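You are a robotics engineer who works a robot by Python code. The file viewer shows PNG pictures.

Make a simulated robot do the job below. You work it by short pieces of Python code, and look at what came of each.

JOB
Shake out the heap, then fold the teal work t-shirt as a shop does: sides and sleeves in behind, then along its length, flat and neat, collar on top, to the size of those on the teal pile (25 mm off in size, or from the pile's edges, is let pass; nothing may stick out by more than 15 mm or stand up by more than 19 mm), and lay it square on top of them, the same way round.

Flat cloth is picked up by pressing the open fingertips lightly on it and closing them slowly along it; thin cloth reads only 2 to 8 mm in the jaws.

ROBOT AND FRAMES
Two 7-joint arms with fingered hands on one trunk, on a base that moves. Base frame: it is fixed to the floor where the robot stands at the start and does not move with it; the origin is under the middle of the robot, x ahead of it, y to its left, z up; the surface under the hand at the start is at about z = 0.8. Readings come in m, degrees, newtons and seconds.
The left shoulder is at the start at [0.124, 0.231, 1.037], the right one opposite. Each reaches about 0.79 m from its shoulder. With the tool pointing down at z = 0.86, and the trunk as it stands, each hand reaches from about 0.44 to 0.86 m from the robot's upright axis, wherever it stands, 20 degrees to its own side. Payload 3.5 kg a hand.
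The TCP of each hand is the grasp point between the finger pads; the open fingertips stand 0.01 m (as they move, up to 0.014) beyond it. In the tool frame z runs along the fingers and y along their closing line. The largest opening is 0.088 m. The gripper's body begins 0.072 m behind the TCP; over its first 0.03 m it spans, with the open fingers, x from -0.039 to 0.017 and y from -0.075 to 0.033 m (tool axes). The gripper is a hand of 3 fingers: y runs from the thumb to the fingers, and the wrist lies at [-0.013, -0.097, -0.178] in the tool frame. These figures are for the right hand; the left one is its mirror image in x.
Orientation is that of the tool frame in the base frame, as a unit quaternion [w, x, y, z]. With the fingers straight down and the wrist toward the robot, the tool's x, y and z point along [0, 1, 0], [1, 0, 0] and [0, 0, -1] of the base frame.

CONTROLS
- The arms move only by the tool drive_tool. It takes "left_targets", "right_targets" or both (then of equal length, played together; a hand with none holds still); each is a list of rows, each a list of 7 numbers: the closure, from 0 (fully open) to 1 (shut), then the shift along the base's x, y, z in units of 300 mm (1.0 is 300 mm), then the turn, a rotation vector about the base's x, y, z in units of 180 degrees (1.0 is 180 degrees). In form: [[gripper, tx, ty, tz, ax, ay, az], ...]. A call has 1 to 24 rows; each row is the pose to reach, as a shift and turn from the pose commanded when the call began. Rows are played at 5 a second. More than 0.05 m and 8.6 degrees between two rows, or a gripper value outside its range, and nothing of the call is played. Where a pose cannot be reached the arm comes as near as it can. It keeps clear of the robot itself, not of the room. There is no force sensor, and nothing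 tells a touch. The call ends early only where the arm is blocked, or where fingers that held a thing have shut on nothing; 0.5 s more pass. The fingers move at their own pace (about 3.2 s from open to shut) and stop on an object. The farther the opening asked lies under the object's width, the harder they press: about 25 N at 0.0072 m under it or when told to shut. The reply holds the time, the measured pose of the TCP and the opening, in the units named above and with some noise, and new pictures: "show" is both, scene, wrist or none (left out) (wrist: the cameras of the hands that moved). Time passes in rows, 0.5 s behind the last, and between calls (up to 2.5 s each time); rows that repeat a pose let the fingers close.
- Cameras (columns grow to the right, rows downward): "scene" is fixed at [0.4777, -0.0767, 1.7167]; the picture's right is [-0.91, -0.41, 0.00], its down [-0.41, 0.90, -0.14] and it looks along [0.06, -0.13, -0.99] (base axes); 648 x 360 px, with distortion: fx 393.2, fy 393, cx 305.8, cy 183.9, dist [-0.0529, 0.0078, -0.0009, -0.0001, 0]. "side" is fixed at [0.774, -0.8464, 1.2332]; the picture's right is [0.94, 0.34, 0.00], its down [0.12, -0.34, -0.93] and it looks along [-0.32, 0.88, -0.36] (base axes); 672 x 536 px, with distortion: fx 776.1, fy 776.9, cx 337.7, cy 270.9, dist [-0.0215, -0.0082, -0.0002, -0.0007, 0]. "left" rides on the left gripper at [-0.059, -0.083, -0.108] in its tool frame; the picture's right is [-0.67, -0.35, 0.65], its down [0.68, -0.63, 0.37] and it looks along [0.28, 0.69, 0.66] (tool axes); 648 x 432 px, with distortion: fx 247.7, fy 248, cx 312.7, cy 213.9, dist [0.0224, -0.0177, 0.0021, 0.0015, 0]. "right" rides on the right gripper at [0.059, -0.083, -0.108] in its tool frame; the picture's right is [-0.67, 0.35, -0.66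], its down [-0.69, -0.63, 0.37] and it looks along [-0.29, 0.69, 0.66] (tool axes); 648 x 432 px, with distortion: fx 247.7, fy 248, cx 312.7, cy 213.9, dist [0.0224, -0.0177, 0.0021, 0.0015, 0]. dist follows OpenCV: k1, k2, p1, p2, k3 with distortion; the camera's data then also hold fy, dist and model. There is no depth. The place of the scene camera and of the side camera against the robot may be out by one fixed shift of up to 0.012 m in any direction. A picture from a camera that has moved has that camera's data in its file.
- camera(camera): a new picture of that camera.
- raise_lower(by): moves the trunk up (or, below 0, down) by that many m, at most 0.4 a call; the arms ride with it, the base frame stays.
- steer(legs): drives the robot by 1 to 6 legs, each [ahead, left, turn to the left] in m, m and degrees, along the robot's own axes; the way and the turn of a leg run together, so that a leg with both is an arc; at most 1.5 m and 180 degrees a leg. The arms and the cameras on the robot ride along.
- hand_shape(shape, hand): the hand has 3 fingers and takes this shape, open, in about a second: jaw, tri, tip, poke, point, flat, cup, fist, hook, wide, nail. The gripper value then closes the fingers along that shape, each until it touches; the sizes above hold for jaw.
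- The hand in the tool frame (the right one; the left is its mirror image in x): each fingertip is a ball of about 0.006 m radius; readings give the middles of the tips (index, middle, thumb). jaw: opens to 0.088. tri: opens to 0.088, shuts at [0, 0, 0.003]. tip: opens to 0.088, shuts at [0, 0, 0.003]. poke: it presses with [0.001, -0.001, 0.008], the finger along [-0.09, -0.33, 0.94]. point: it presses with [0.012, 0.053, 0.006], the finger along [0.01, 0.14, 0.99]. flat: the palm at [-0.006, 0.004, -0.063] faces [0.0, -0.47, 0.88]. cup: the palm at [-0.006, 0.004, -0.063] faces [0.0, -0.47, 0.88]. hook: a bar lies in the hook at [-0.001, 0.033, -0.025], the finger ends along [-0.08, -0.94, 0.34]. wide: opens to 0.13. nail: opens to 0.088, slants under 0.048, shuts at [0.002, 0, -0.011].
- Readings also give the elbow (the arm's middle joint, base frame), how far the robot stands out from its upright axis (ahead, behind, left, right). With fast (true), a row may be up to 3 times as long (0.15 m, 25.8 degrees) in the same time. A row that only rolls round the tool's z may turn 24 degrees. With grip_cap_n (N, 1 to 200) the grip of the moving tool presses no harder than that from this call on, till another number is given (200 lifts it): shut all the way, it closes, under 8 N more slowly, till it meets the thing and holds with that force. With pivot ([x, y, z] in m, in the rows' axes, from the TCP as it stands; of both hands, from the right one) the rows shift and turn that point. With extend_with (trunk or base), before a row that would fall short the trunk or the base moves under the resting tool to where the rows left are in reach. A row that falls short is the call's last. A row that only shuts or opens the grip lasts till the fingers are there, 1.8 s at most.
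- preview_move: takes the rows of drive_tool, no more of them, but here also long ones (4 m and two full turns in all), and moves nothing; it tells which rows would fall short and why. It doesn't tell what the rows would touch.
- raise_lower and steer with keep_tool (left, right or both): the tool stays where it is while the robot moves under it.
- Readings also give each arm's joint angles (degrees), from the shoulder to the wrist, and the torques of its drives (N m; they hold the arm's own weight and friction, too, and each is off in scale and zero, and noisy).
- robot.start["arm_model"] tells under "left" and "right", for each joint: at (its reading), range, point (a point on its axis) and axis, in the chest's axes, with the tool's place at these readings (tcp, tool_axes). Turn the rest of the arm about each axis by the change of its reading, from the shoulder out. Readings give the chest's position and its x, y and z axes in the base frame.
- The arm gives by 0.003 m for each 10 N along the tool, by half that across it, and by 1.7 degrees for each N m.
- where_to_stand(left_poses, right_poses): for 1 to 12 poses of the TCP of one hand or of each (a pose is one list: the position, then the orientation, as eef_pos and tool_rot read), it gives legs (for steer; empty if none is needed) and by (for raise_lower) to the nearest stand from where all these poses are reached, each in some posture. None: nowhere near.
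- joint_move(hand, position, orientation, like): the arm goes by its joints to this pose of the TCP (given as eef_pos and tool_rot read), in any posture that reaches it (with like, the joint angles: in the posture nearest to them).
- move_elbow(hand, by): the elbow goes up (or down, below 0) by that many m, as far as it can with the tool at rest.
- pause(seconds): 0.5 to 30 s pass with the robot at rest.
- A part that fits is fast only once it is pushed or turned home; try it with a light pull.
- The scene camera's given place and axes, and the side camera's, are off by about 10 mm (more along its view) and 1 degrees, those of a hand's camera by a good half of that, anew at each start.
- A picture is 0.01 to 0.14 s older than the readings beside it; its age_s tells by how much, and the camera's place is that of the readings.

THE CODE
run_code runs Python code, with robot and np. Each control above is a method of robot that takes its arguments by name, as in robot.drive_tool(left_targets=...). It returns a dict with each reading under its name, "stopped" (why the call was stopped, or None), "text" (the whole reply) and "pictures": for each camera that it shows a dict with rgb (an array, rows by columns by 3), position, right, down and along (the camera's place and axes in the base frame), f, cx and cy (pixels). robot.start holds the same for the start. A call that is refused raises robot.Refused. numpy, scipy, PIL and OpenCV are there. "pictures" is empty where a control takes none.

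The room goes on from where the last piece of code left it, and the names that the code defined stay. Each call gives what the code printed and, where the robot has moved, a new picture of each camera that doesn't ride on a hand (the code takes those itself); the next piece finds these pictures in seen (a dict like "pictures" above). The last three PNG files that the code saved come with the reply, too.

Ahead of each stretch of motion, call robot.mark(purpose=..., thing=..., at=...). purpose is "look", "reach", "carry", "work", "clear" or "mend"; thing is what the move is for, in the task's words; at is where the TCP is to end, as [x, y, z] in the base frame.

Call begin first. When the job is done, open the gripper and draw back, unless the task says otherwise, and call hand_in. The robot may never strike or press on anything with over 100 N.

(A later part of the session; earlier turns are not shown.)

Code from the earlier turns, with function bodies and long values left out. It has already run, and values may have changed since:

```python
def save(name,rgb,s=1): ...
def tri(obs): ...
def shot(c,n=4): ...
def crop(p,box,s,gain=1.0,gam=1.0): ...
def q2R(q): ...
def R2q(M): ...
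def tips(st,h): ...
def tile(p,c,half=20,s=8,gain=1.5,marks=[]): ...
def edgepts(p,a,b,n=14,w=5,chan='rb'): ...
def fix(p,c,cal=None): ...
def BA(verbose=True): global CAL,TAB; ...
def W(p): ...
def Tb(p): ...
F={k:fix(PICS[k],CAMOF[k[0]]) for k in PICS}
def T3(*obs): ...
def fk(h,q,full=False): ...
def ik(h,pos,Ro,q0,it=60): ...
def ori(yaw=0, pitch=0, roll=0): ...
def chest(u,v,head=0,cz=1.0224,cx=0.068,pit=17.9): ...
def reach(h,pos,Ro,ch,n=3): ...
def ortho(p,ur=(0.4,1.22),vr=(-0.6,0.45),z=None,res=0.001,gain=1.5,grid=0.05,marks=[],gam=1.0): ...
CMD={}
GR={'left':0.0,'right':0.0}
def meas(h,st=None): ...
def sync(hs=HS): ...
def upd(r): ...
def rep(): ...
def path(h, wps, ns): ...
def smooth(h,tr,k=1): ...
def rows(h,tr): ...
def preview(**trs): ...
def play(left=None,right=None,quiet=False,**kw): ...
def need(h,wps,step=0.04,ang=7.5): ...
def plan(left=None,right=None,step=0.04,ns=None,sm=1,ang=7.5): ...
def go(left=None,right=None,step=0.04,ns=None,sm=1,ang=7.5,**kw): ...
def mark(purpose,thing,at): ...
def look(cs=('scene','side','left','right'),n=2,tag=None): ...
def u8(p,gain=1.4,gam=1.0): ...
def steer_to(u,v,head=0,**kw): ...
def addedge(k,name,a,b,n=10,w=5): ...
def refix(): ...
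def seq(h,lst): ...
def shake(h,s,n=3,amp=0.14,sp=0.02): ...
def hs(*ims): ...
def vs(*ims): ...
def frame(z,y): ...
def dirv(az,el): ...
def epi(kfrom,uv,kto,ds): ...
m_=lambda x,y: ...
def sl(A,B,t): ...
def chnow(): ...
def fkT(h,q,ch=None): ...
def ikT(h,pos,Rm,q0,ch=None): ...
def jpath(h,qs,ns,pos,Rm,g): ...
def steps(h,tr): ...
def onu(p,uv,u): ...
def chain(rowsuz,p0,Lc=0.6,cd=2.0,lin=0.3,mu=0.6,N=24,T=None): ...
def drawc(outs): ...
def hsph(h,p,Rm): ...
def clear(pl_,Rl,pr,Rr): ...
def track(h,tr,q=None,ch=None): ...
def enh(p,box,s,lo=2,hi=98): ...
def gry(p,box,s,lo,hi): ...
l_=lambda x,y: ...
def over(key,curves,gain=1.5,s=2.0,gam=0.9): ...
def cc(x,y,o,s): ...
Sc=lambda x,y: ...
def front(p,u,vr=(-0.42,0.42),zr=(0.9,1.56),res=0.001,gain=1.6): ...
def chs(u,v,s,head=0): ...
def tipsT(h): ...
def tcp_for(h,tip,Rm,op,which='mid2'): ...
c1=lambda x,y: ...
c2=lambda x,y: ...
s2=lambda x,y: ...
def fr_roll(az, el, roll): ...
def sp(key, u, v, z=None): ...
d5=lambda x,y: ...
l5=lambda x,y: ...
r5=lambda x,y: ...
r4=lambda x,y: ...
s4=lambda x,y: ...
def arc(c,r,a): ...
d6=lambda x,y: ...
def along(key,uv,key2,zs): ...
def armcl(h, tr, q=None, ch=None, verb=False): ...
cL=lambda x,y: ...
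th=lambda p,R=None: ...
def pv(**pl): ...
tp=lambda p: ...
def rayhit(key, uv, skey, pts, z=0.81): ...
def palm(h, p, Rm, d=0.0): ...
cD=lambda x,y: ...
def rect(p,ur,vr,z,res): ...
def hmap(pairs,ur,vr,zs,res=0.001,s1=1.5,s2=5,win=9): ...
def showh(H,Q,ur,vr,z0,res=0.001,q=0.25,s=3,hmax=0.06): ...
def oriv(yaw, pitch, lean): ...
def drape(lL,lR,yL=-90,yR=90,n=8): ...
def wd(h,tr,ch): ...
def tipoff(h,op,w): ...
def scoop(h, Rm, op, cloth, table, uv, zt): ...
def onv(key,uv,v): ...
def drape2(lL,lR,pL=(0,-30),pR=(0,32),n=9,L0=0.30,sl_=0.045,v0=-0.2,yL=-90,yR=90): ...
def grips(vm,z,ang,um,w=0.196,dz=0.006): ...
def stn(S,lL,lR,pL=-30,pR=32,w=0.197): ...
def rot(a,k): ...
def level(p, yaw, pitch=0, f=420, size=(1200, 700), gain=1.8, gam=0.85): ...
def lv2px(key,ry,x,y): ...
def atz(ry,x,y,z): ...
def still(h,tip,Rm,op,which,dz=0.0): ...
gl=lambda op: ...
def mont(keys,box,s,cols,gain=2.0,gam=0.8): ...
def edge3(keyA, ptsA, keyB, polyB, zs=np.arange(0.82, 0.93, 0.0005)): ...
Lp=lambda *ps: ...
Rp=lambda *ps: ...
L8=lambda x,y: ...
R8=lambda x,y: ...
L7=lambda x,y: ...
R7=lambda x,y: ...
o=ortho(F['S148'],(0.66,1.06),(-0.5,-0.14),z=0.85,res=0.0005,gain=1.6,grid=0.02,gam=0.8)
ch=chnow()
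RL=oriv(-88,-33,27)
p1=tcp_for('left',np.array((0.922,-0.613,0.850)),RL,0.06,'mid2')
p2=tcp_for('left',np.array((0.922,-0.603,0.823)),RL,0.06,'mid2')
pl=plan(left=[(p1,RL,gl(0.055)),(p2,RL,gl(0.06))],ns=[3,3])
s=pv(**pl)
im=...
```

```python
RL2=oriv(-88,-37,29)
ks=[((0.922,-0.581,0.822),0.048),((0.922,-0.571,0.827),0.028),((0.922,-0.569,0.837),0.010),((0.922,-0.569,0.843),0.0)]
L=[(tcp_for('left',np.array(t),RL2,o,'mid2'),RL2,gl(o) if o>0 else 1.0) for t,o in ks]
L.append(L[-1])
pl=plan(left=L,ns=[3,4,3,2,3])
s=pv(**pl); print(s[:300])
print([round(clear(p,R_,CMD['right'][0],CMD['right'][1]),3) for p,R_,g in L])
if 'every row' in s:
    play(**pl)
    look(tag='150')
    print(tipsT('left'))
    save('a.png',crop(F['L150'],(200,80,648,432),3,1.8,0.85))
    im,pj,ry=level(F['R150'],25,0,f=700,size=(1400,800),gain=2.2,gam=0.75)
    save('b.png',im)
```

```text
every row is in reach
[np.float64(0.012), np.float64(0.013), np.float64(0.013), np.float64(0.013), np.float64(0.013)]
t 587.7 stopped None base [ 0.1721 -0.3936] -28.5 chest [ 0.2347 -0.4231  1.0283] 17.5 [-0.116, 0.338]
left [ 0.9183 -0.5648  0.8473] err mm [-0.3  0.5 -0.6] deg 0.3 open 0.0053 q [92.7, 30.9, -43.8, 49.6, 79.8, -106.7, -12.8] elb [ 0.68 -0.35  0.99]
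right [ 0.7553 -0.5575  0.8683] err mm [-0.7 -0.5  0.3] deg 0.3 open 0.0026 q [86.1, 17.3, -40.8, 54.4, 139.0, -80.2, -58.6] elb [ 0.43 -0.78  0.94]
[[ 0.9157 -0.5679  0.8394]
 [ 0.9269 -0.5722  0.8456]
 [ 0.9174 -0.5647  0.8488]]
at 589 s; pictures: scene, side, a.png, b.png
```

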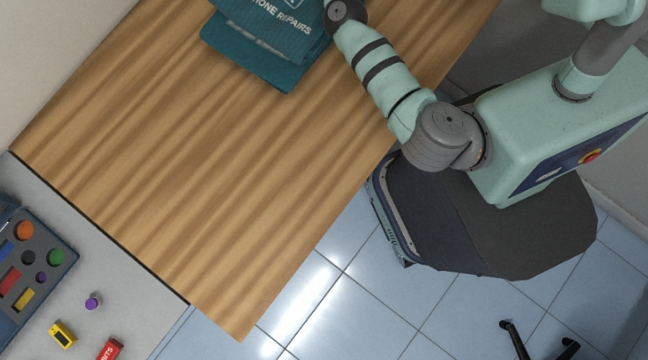

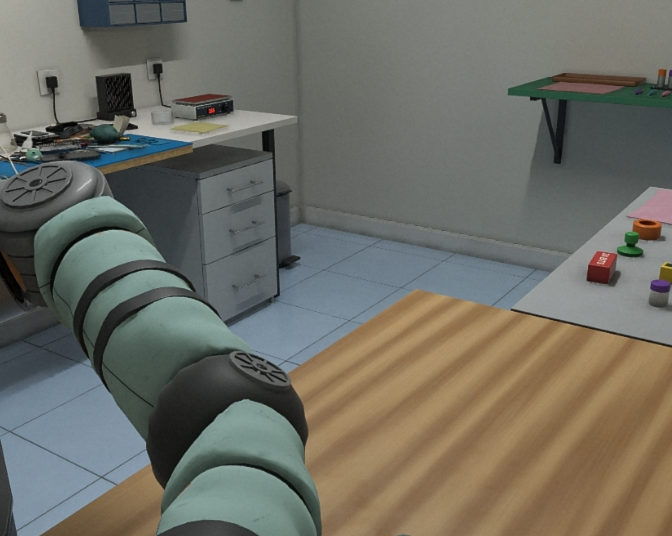

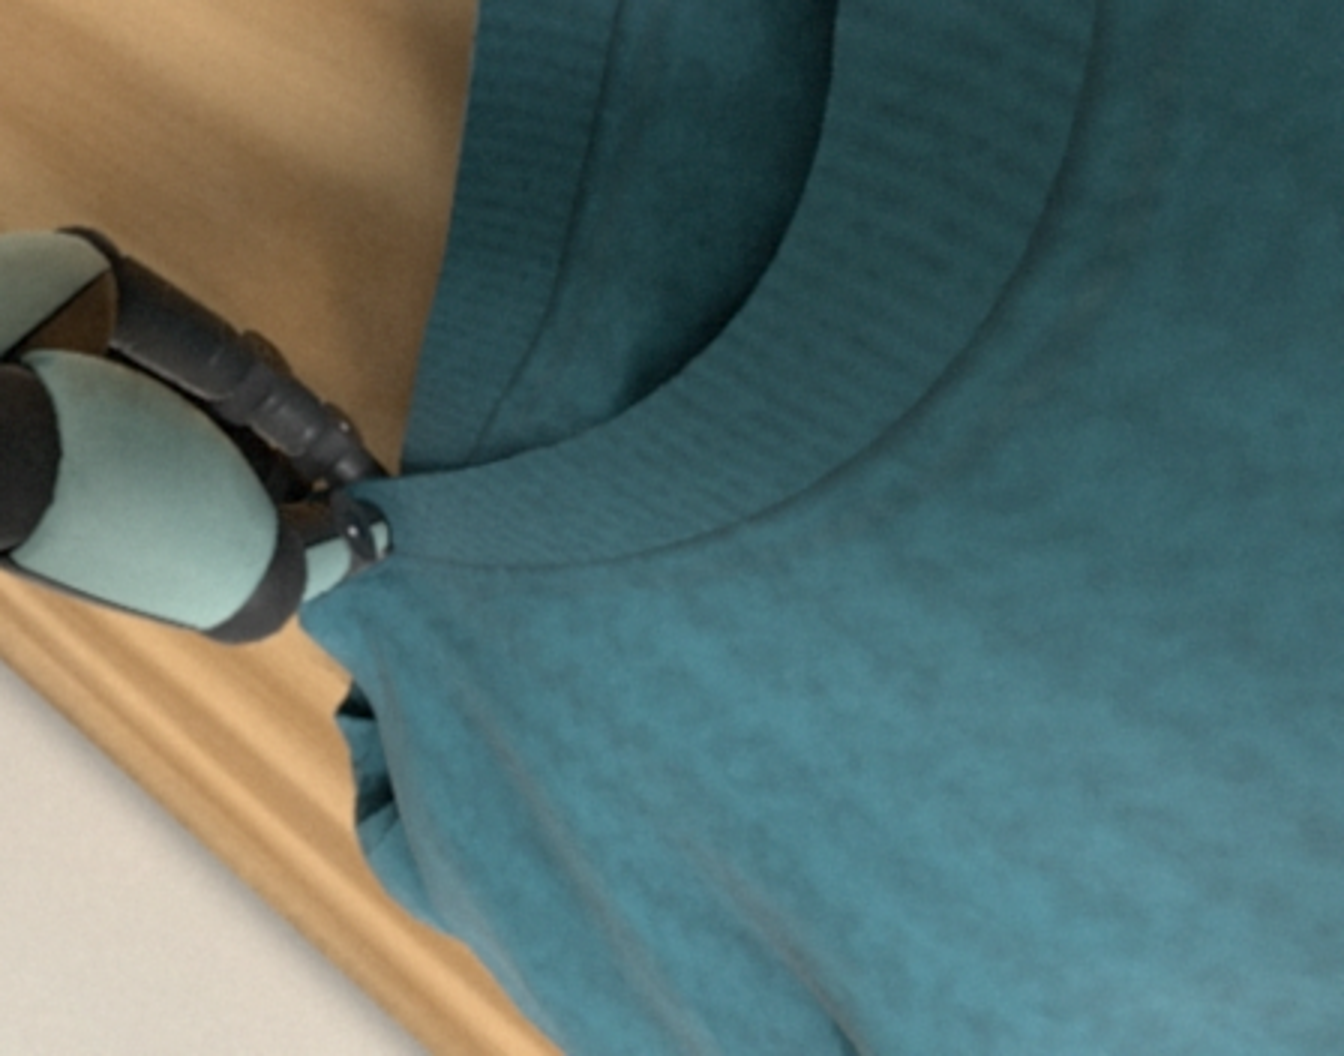

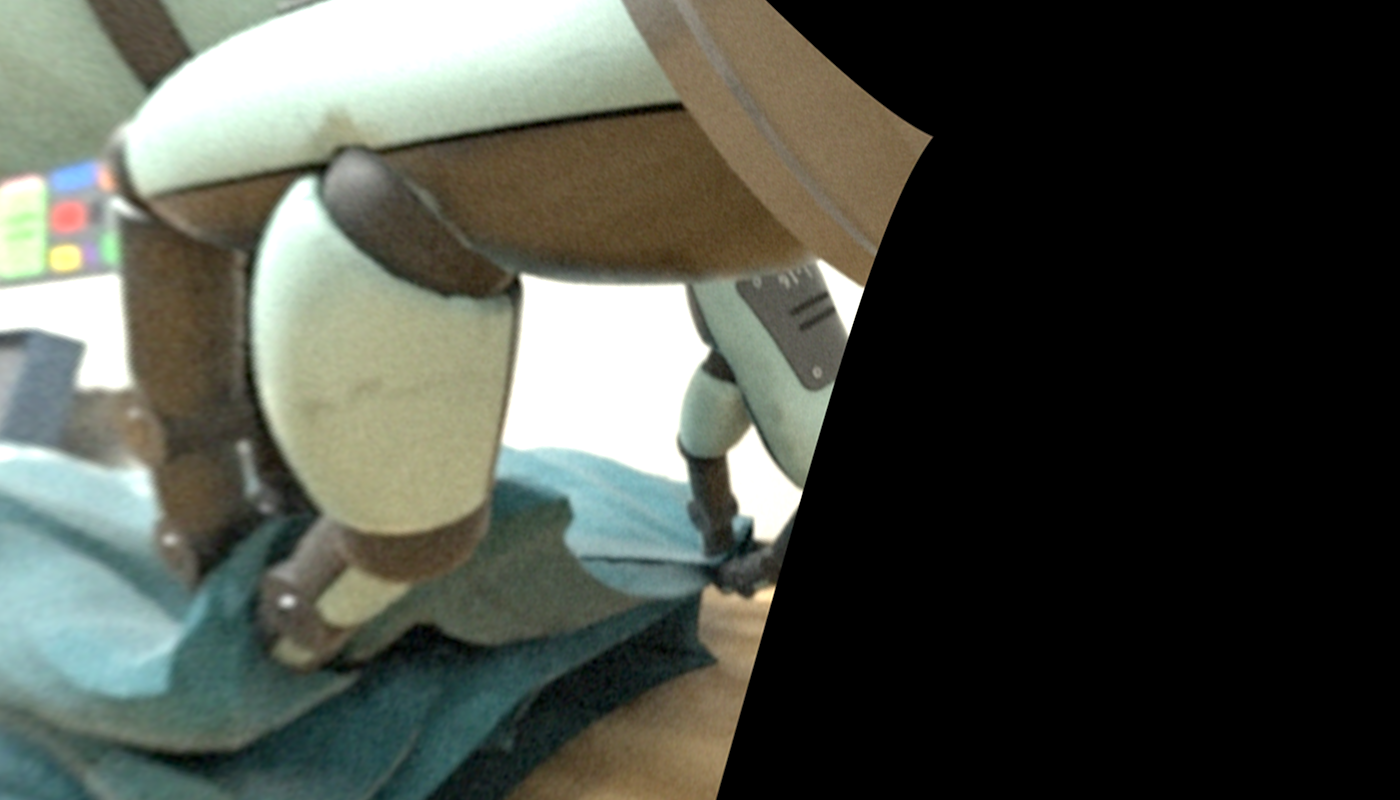

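```python
rep()
RL3=oriv(-88,-22,29)
RR=CMD['right'][1]
pL=np.array((0.922,-0.562,0.915)); pR=np.array((0.756,-0.552,0.925))
pl=plan(left=[(pL,RL3,1.0)],right=[(pR,RR,1.0)],ns=[7])
s=pv(**pl); print(s[:300])
print(clear(pL,RL3,pR,RR), wd('left',[(pL,RL3,1)],chnow()), wd('left',[(pL+np.array((0.015,-0.035,0)),RL3,1)],chnow()))
if 'every row' in s:
    mark('work','teal t-shirt: draw the upper half out to the length of the pile',pL+np.array((0.015,-0.035,-0.06)))
    play(**pl)
    look(tag='151')
    save('a.png',crop(F['L151'],(200,0,648,432),2.5,1.8,0.85))
    im,pj,ry=level(F['R151'],35,-10,f=520,size=(1400,800),gain=2.4,gam=0.75)
    save('b.png',im)
    save('c.png',ortho(F['S151'],(0.66,1.06),(-0.5,-0.14),z=0.85,res=0.0005,gain=1.6,grid=0.02,gam=0.8))
```

```text
t 587.7 stopped None base [ 0.1721 -0.3936] -28.5 chest [ 0.2347 -0.4231  1.0283] 17.5 [-0.116, 0.338]
left [ 0.9183 -0.5648  0.8473] err mm [-0.3  0.5 -0.6] deg 0.3 open 0.0053 q [92.7, 30.9, -43.8, 49.6, 79.8, -106.7, -12.8] elb [ 0.68 -0.35  0.99]
right [ 0.7553 -0.5575  0.8683] err mm [-0.7 -0.5  0.3] deg 0.3 open 0.0026 q [86.1, 17.3, -40.8, 54.4, 139.0, -80.2, -58.6] elb [ 0.43 -0.78  0.94]
every row is in reach
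0.024930256018974976 [np.float64(0.537133394571661)] [np.float64(0.5688635767804252)]
t 593.6 stopped None base [ 0.1721 -0.3936] -28.5 chest [ 0.2348 -0.4227  1.0283] 17.5 [-0.116, 0.338]
left [ 0.9218 -0.5609  0.915 ] err mm [-0.2  1.1  0. ] deg 0.2 open 0.0046 q [91.6, 39.1, -35.8, 61.6, 85.8, -105.4, -9.9] elb [ 0.69 -0.31  1.  ]
right [ 0.7551 -0.5522  0.9256] err mm [-0.9 -0.2  0.6] deg 0.3 open 0.0026 q [91.0, 18.8, -39.8, 56.7, 139.8, -81.2, -51.6] elb [ 0.44 -0.78  0.96]
at 595 s; pictures: scene, side, a.png, b.png, c.png
```

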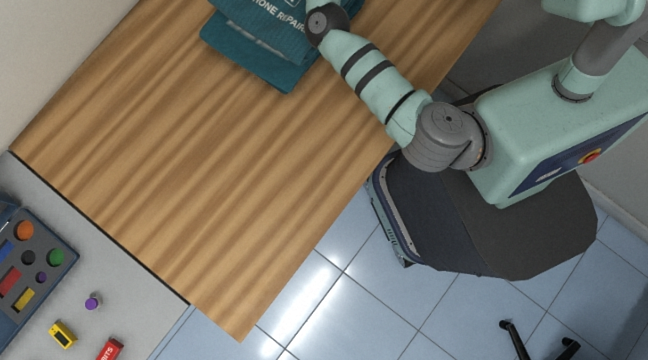

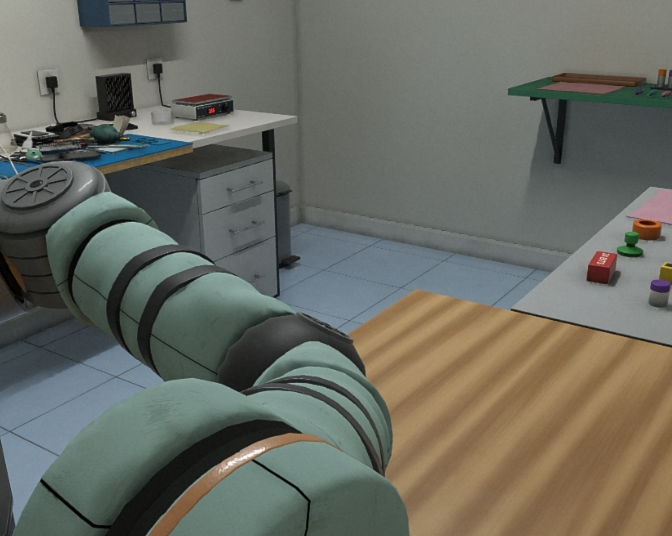

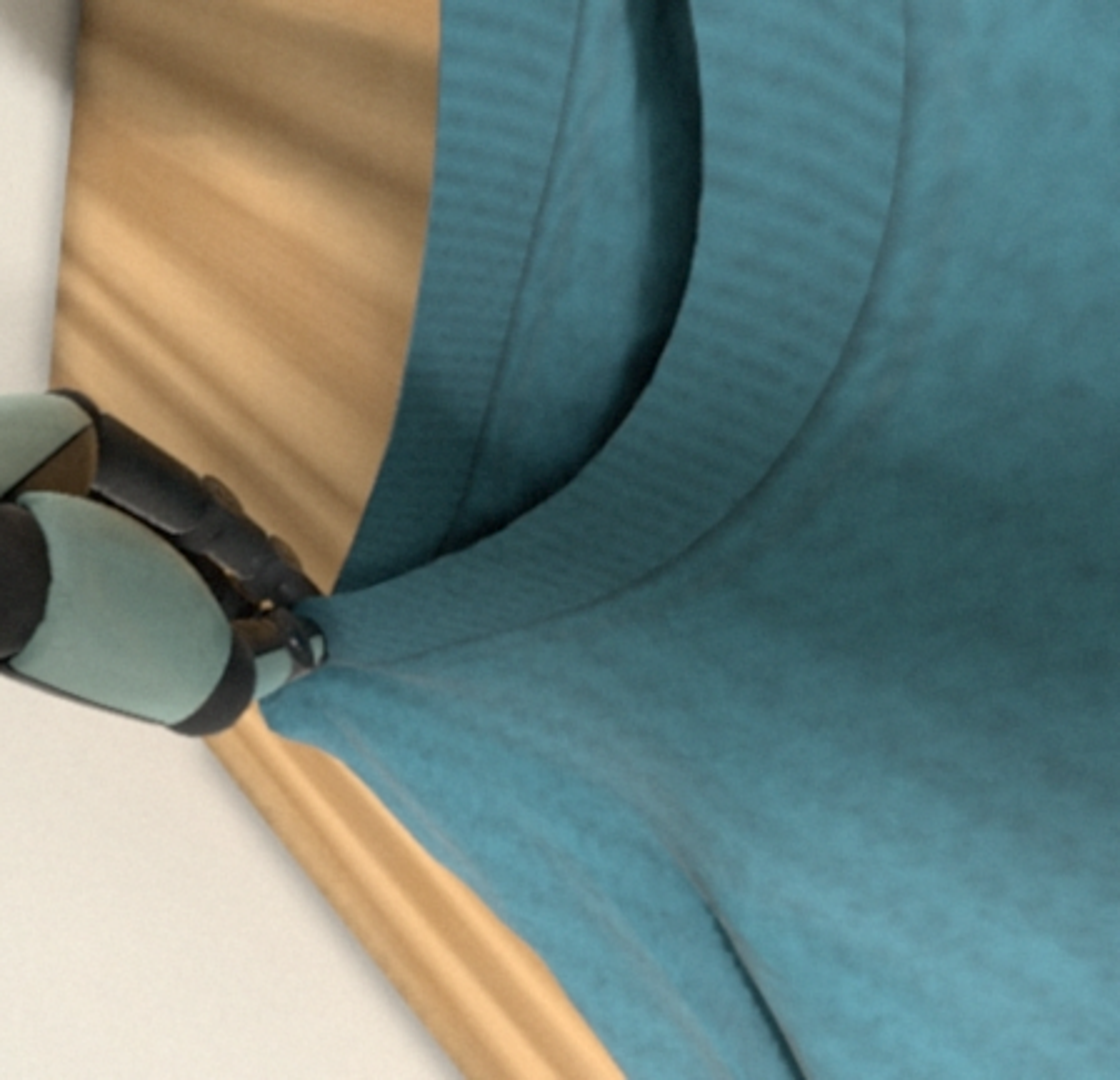

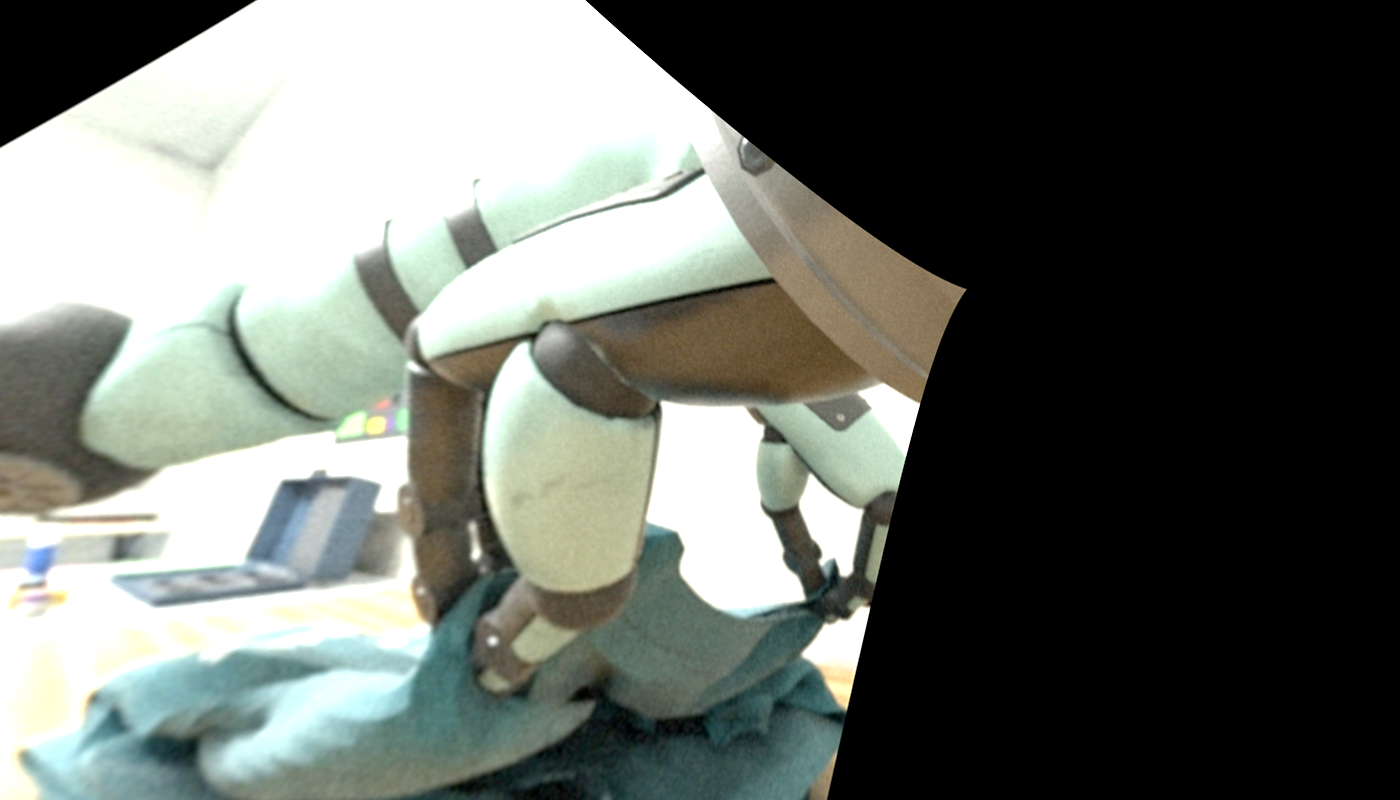

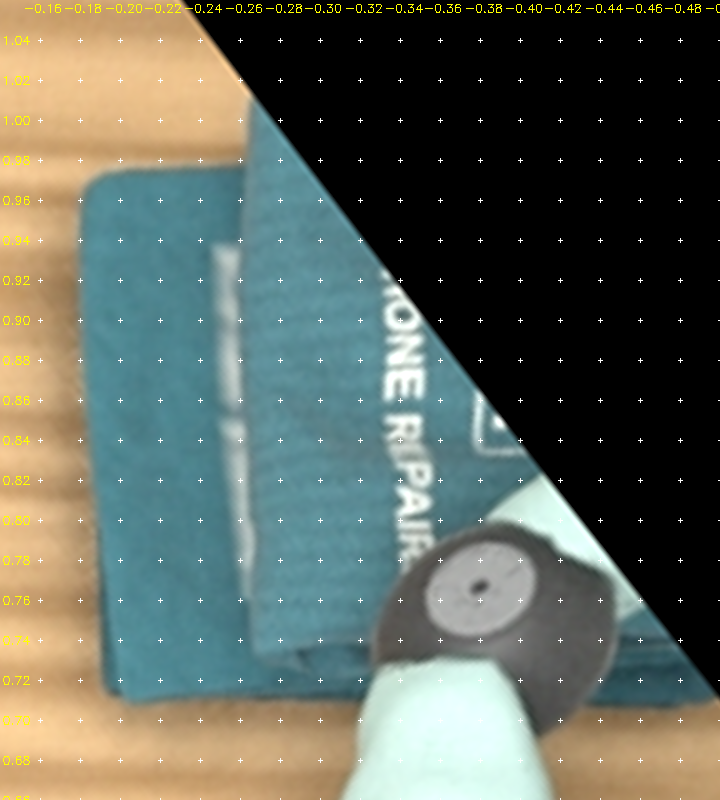

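```python
im,pj,ry=level(F['R151'],38,22,f=900,size=(1400,800),gain=3.0,gam=0.7)
save('b.png',im)
save('a.png',ortho(F['L151'],(0.70,1.06),(-0.66,-0.36),z=0.90,res=0.0005,gain=2.0,grid=0.02,gam=0.8))
print(Tb(np.array(F['R151']['position'])),Tb(np.array(F['L151']['position'])))
```

```text
[ 0.678  -0.6613  0.9626] [ 0.8191 -0.513   1.0105]
at 595 s; pictures: b.png, a.png
```

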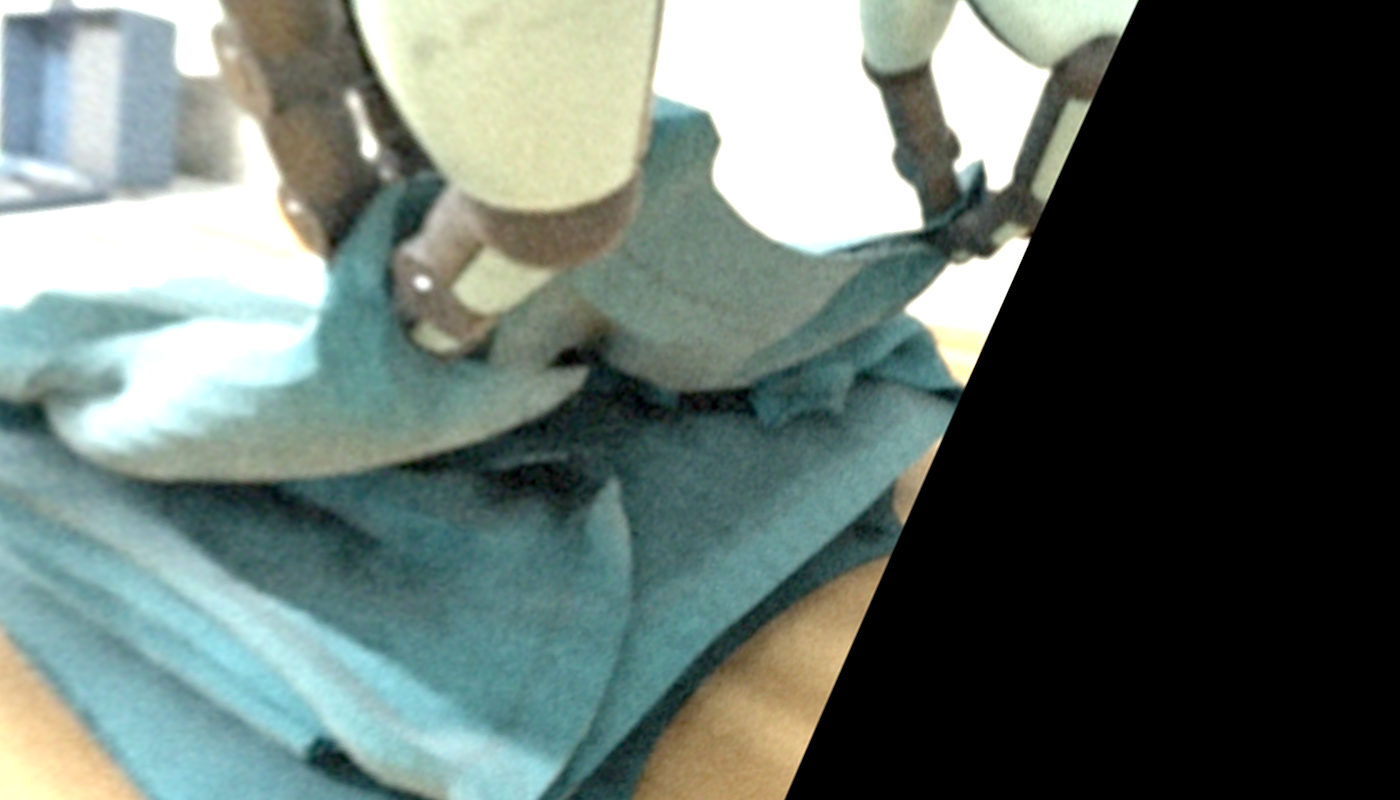

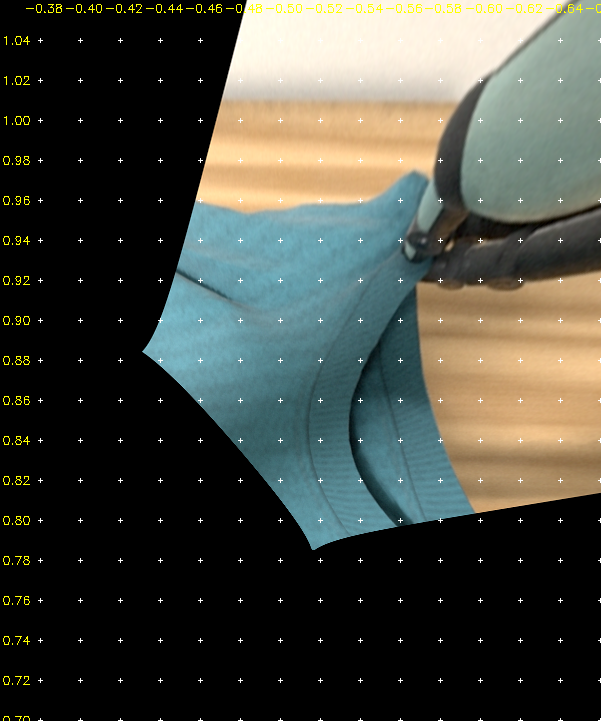

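```python
RL4=oriv(-88,-20,31)
pL=np.array((0.938,-0.591,0.945)); pR=np.array((0.768,-0.569,0.948))
pl=plan(left=[(pL,RL4,1.0)],right=[(pR,RR,1.0)],ns=[7])
s=pv(**pl); print(s[:300])
print(clear(pL,RL4,pR,RR), wd('left',[(pL,RL4,1)],chnow()))
if 'every row' in s:
    play(**pl)
    look(tag='152')
    save('a.png',crop(F['L152'],(200,0,648,432),2.5,1.8,0.85))
    im,pj,ry=level(F['R152'],42,24,f=700,size=(1400,800),gain=2.6,gam=0.7)
    save('b.png',im)
    save('c.png',ortho(F['S152'],(0.66,1.06),(-0.5,-0.14),z=0.85,res=0.0005,gain=1.6,grid=0.02,gam=0.8))
```

```text
every row is in reach
0.022455815515675912 [np.float64(0.5609688957104985)]
t 600.1 stopped None base [ 0.1721 -0.3936] -28.5 chest [ 0.2349 -0.4232  1.0283] 17.5 [-0.116, 0.338]
left [ 0.9379 -0.5904  0.9442] err mm [-0.1  0.6 -0.8] deg 0.2 open 0.0046 q [98.5, 34.3, -35.7, 49.5, 82.2, -100.3, -17.1] elb [ 0.68 -0.35  1.03]
right [ 0.7674 -0.5692  0.9474] err mm [-0.6 -0.2 -0.6] deg 0.3 open 0.0026 q [95.2, 18.1, -38.1, 49.0, 143.2, -86.5, -52.1] elb [ 0.45 -0.77  0.99]
at 600 s; pictures: scene, side, a.png, b.png, c.png
```

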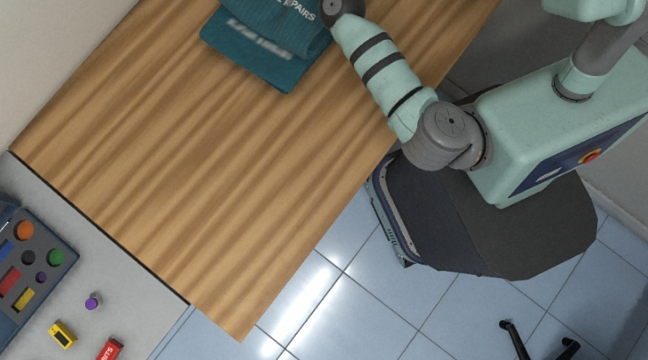

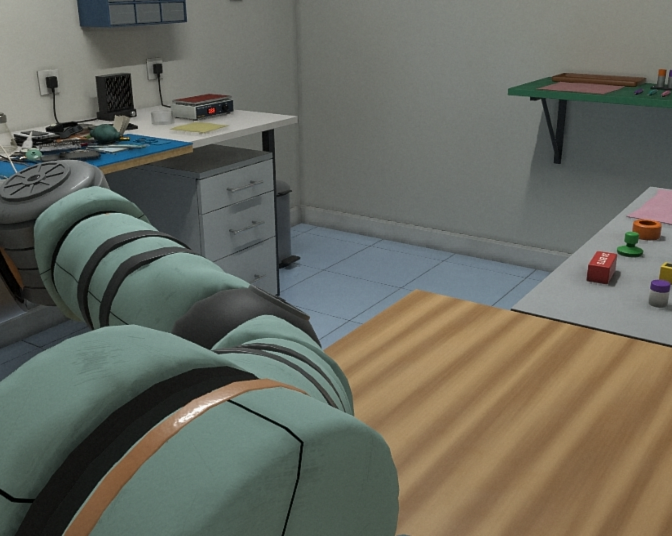

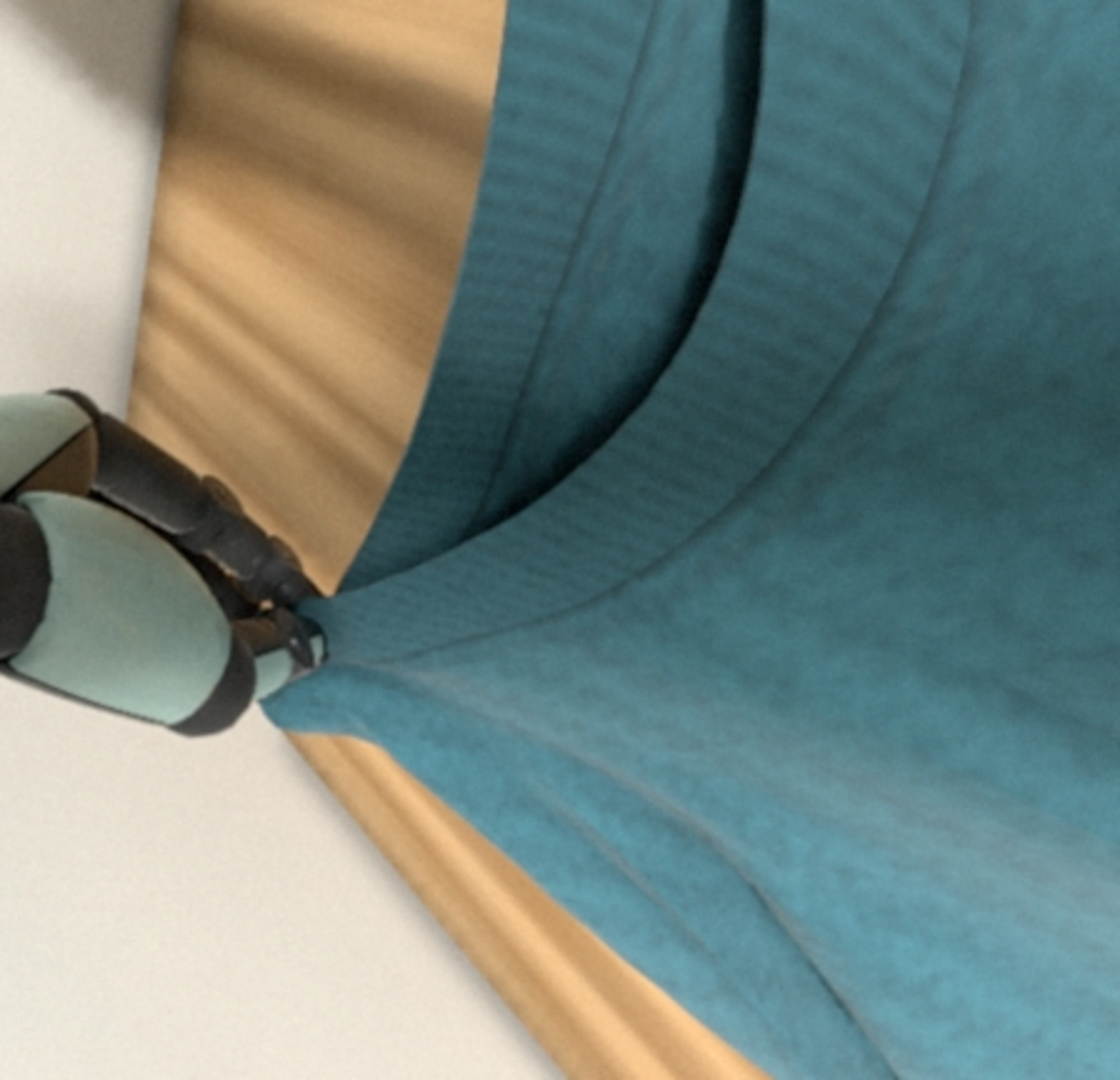

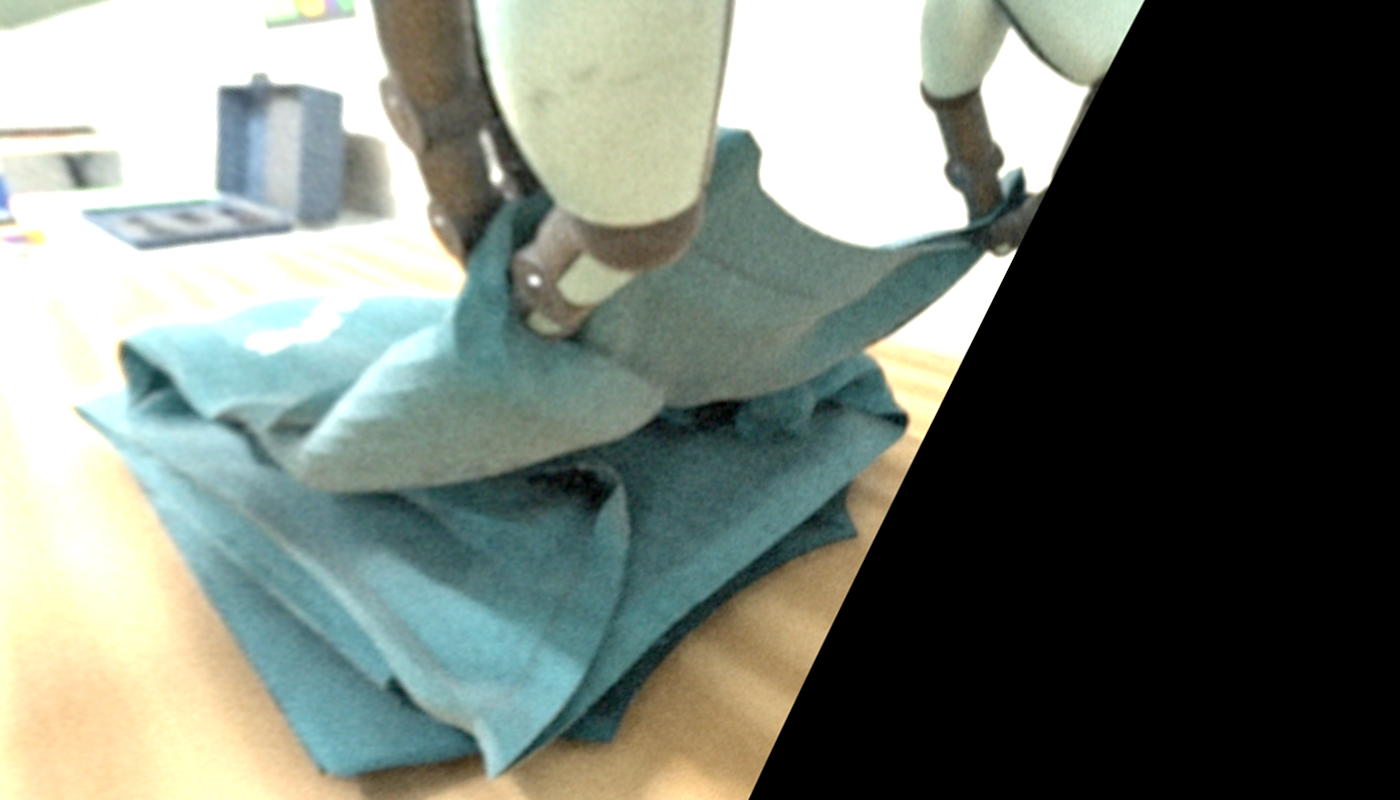

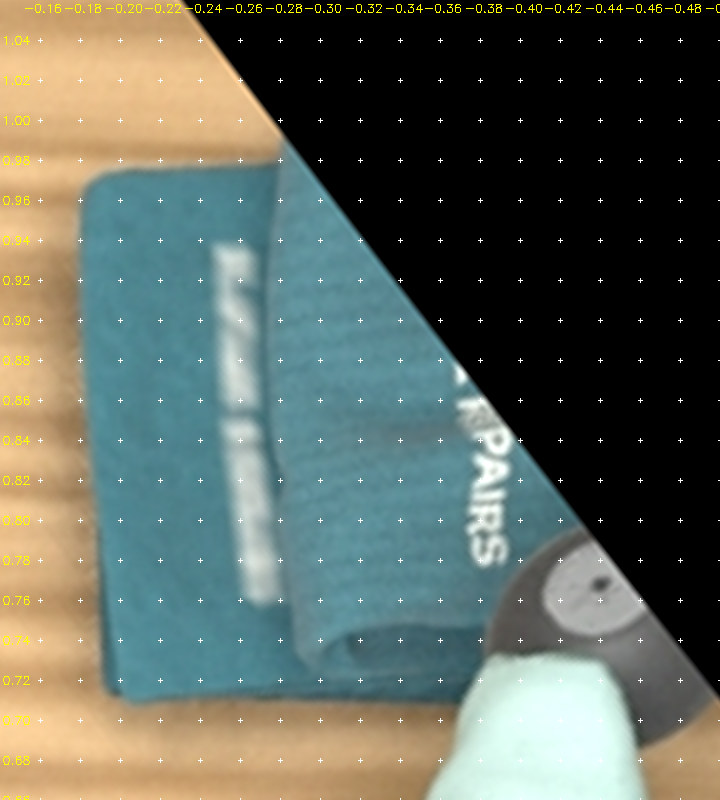

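```python
RL5=oriv(-88,-22,31)
pL1=np.array((0.938,-0.597,0.90)); pR1=np.array((0.766,-0.576,0.905))
pL=np.array((0.938,-0.600,0.852)); pR=np.array((0.764,-0.579,0.862))
pl=plan(left=[(pL1,RL4,1.0),(pL,RL5,1.0)],right=[(pR1,RR,1.0),(pR,RR,1.0)],ns=[4,4])
s=pv(**pl); print(s[:300])
print(clear(pL,RL5,pR,RR), wd('left',[(pL,RL5,1),(pL+np.array((0,-0.03,0)),RL5,1)],chnow()))
if 'every row' in s:
    play(**pl)
    look(tag='153')
    save('a.png',ortho(F['L153'],(0.70,1.06),(-0.68,-0.38),z=0.85,res=0.0005,gain=2.0,grid=0.02,gam=0.8))
    im,pj,ry=level(F['R153'],45,8,f=600,size=(1400,700),gain=2.4,gam=0.7)
    save('b.png',im)
    save('c.png',ortho(F['S153'],(0.66,1.06),(-0.5,-0.14),z=0.85,res=0.0005,gain=1.6,grid=0.02,gam=0.8))
```

```text
every row is in reach
0.023107064088106925 [np.float64(0.5631861405230687), np.float64(0.5810154597867268)]
t 602.3 stopped None base [ 0.1721 -0.3936] -28.5 chest [ 0.2349 -0.4233  1.0283] 17.5 [-0.116, 0.338]
left [ 0.9377 -0.5993  0.8514] err mm [-0.3  0.7 -0.6] deg 0.4 open 0.0046 q [91.1, 30.9, -38.7, 48.9, 74.4, -90.4, -19.7] elb [ 0.68 -0.35  0.98]
right [ 0.763  -0.5789  0.8615] err mm [-1.   0.1 -0.5] deg 0.3 open 0.0026 q [86.5, 16.0, -37.2, 47.9, 139.5, -85.7, -60.5] elb [ 0.44 -0.77  0.94]
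at 602 s; pictures: scene, side, a.png, b.png, c.png
```

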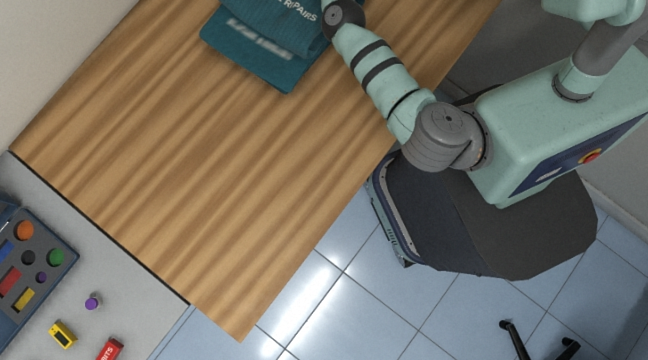

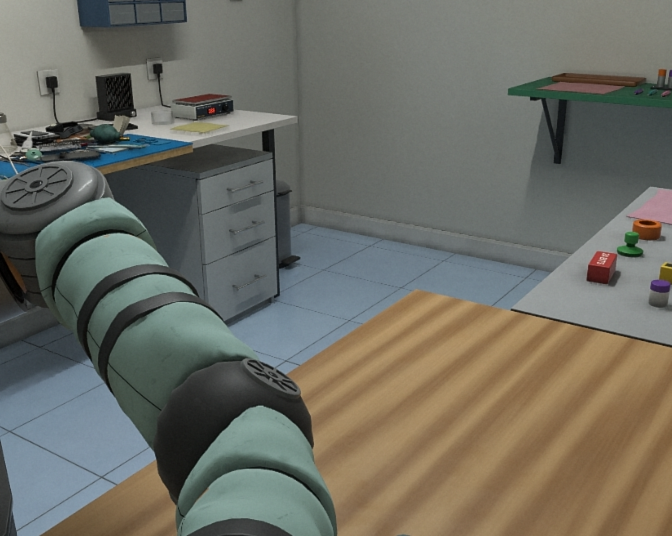

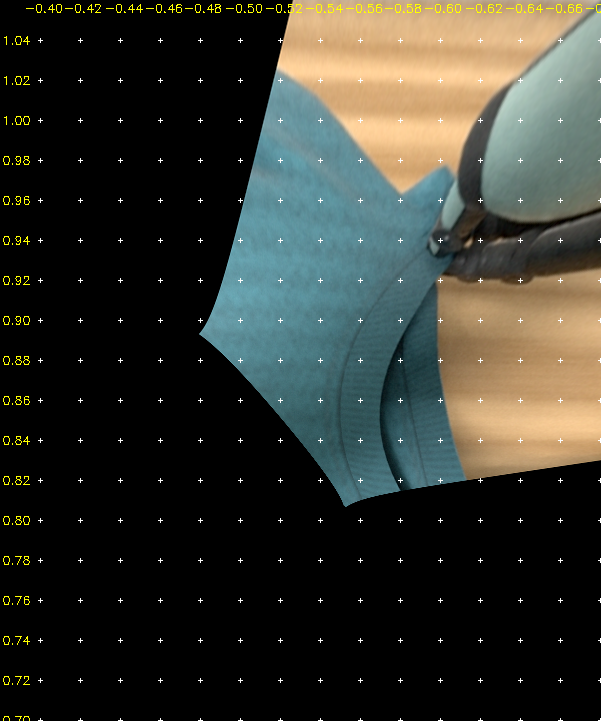

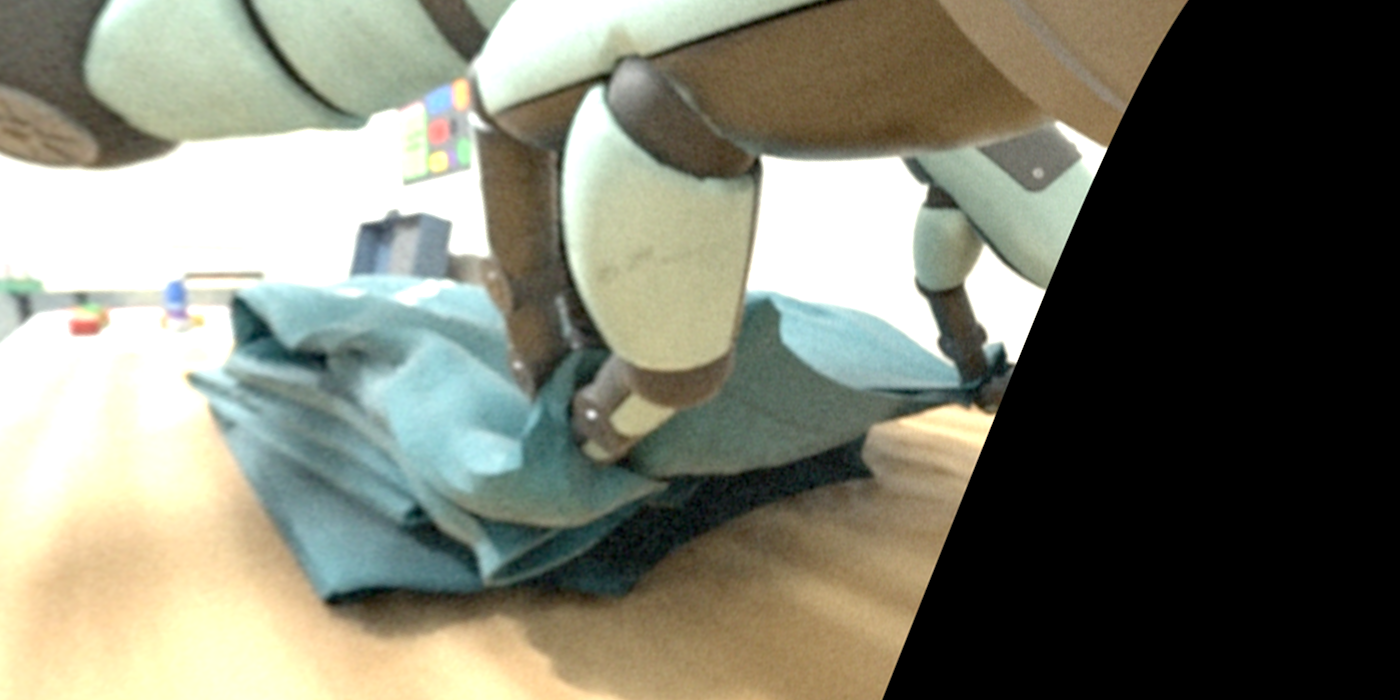

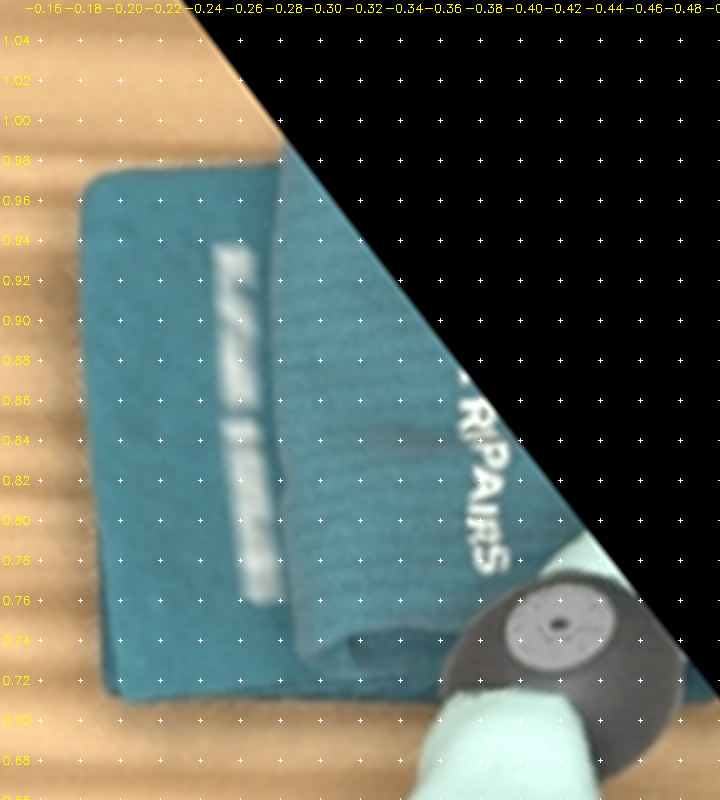

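```python
pL0,RL_=CMD['left']; pR0,RR=CMD['right']
RL6=oriv(-88,-18,36)
pL1=pL0+np.array((-0.003,-0.028,0.004)); pR1=pR0+np.array((-0.004,-0.026,0.008))
pL2=np.array((0.925,-0.625,0.93)); pR2=np.array((0.745,-0.61,0.93))
pl=plan(left=[(pL1,RL6,gl(0.032)),(pL2,RL6,gl(0.032))],right=[(pR1,RR,gl(0.032)),(pR2,RR,gl(0.032))],ns=[3,3])
s=pv(**pl); print(s[:300]); print(clear(pL1,RL6,pR1,RR),clear(pL2,RL6,pR2,RR),wd('left',[(pL1,RL6,1),(pL2,RL6,1)],chnow()))
if 'every row' in s:
    mark('clear','teal t-shirt: collar end',pL2)
    play(**plan(left=[(pL0,RL_,gl(0.03))],right=[(pR0,RR,gl(0.03))],ns=[1]),quiet=True)
    pl=plan(left=[(pL1,RL6,gl(0.032))],right=[(pR1,RR,gl(0.032))],ns=[3])
    play(**pl)
    look(tag='154')
    save('a.png',ortho(F['L154'],(0.70,1.06),(-0.68,-0.38),z=0.84,res=0.0005,gain=2.0,grid=0.02,gam=0.8))
    im,pj,ry=level(F['R154'],48,8,f=600,size=(1400,700),gain=2.4,gam=0.7)
    save('b.png',im)
```

```text
every row is in reach
0.020287760779405768 0.030941663242401416 [np.float64(0.5574222742439825), np.float64(0.5508585966470297)]
t 605.2 stopped None base [ 0.1721 -0.3936] -28.5 chest [ 0.2347 -0.4234  1.0283] 17.5 [-0.116, 0.338]
left [ 0.9352 -0.628   0.8554] err mm [ 0.2  0.  -0.6] deg 0.2 open 0.0319 q [90.3, 29.9, -39.4, 51.7, 69.5, -83.5, -20.1] elb [ 0.68 -0.35  0.98]
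right [ 0.7586 -0.6056  0.8697] err mm [-1.4 -0.6 -0.3] deg 0.3 open 0.0317 q [86.5, 18.5, -35.8, 48.0, 141.6, -89.3, -59.5] elb [ 0.43 -0.79  0.94]
at 605 s; pictures: scene, side, a.png, b.png
```

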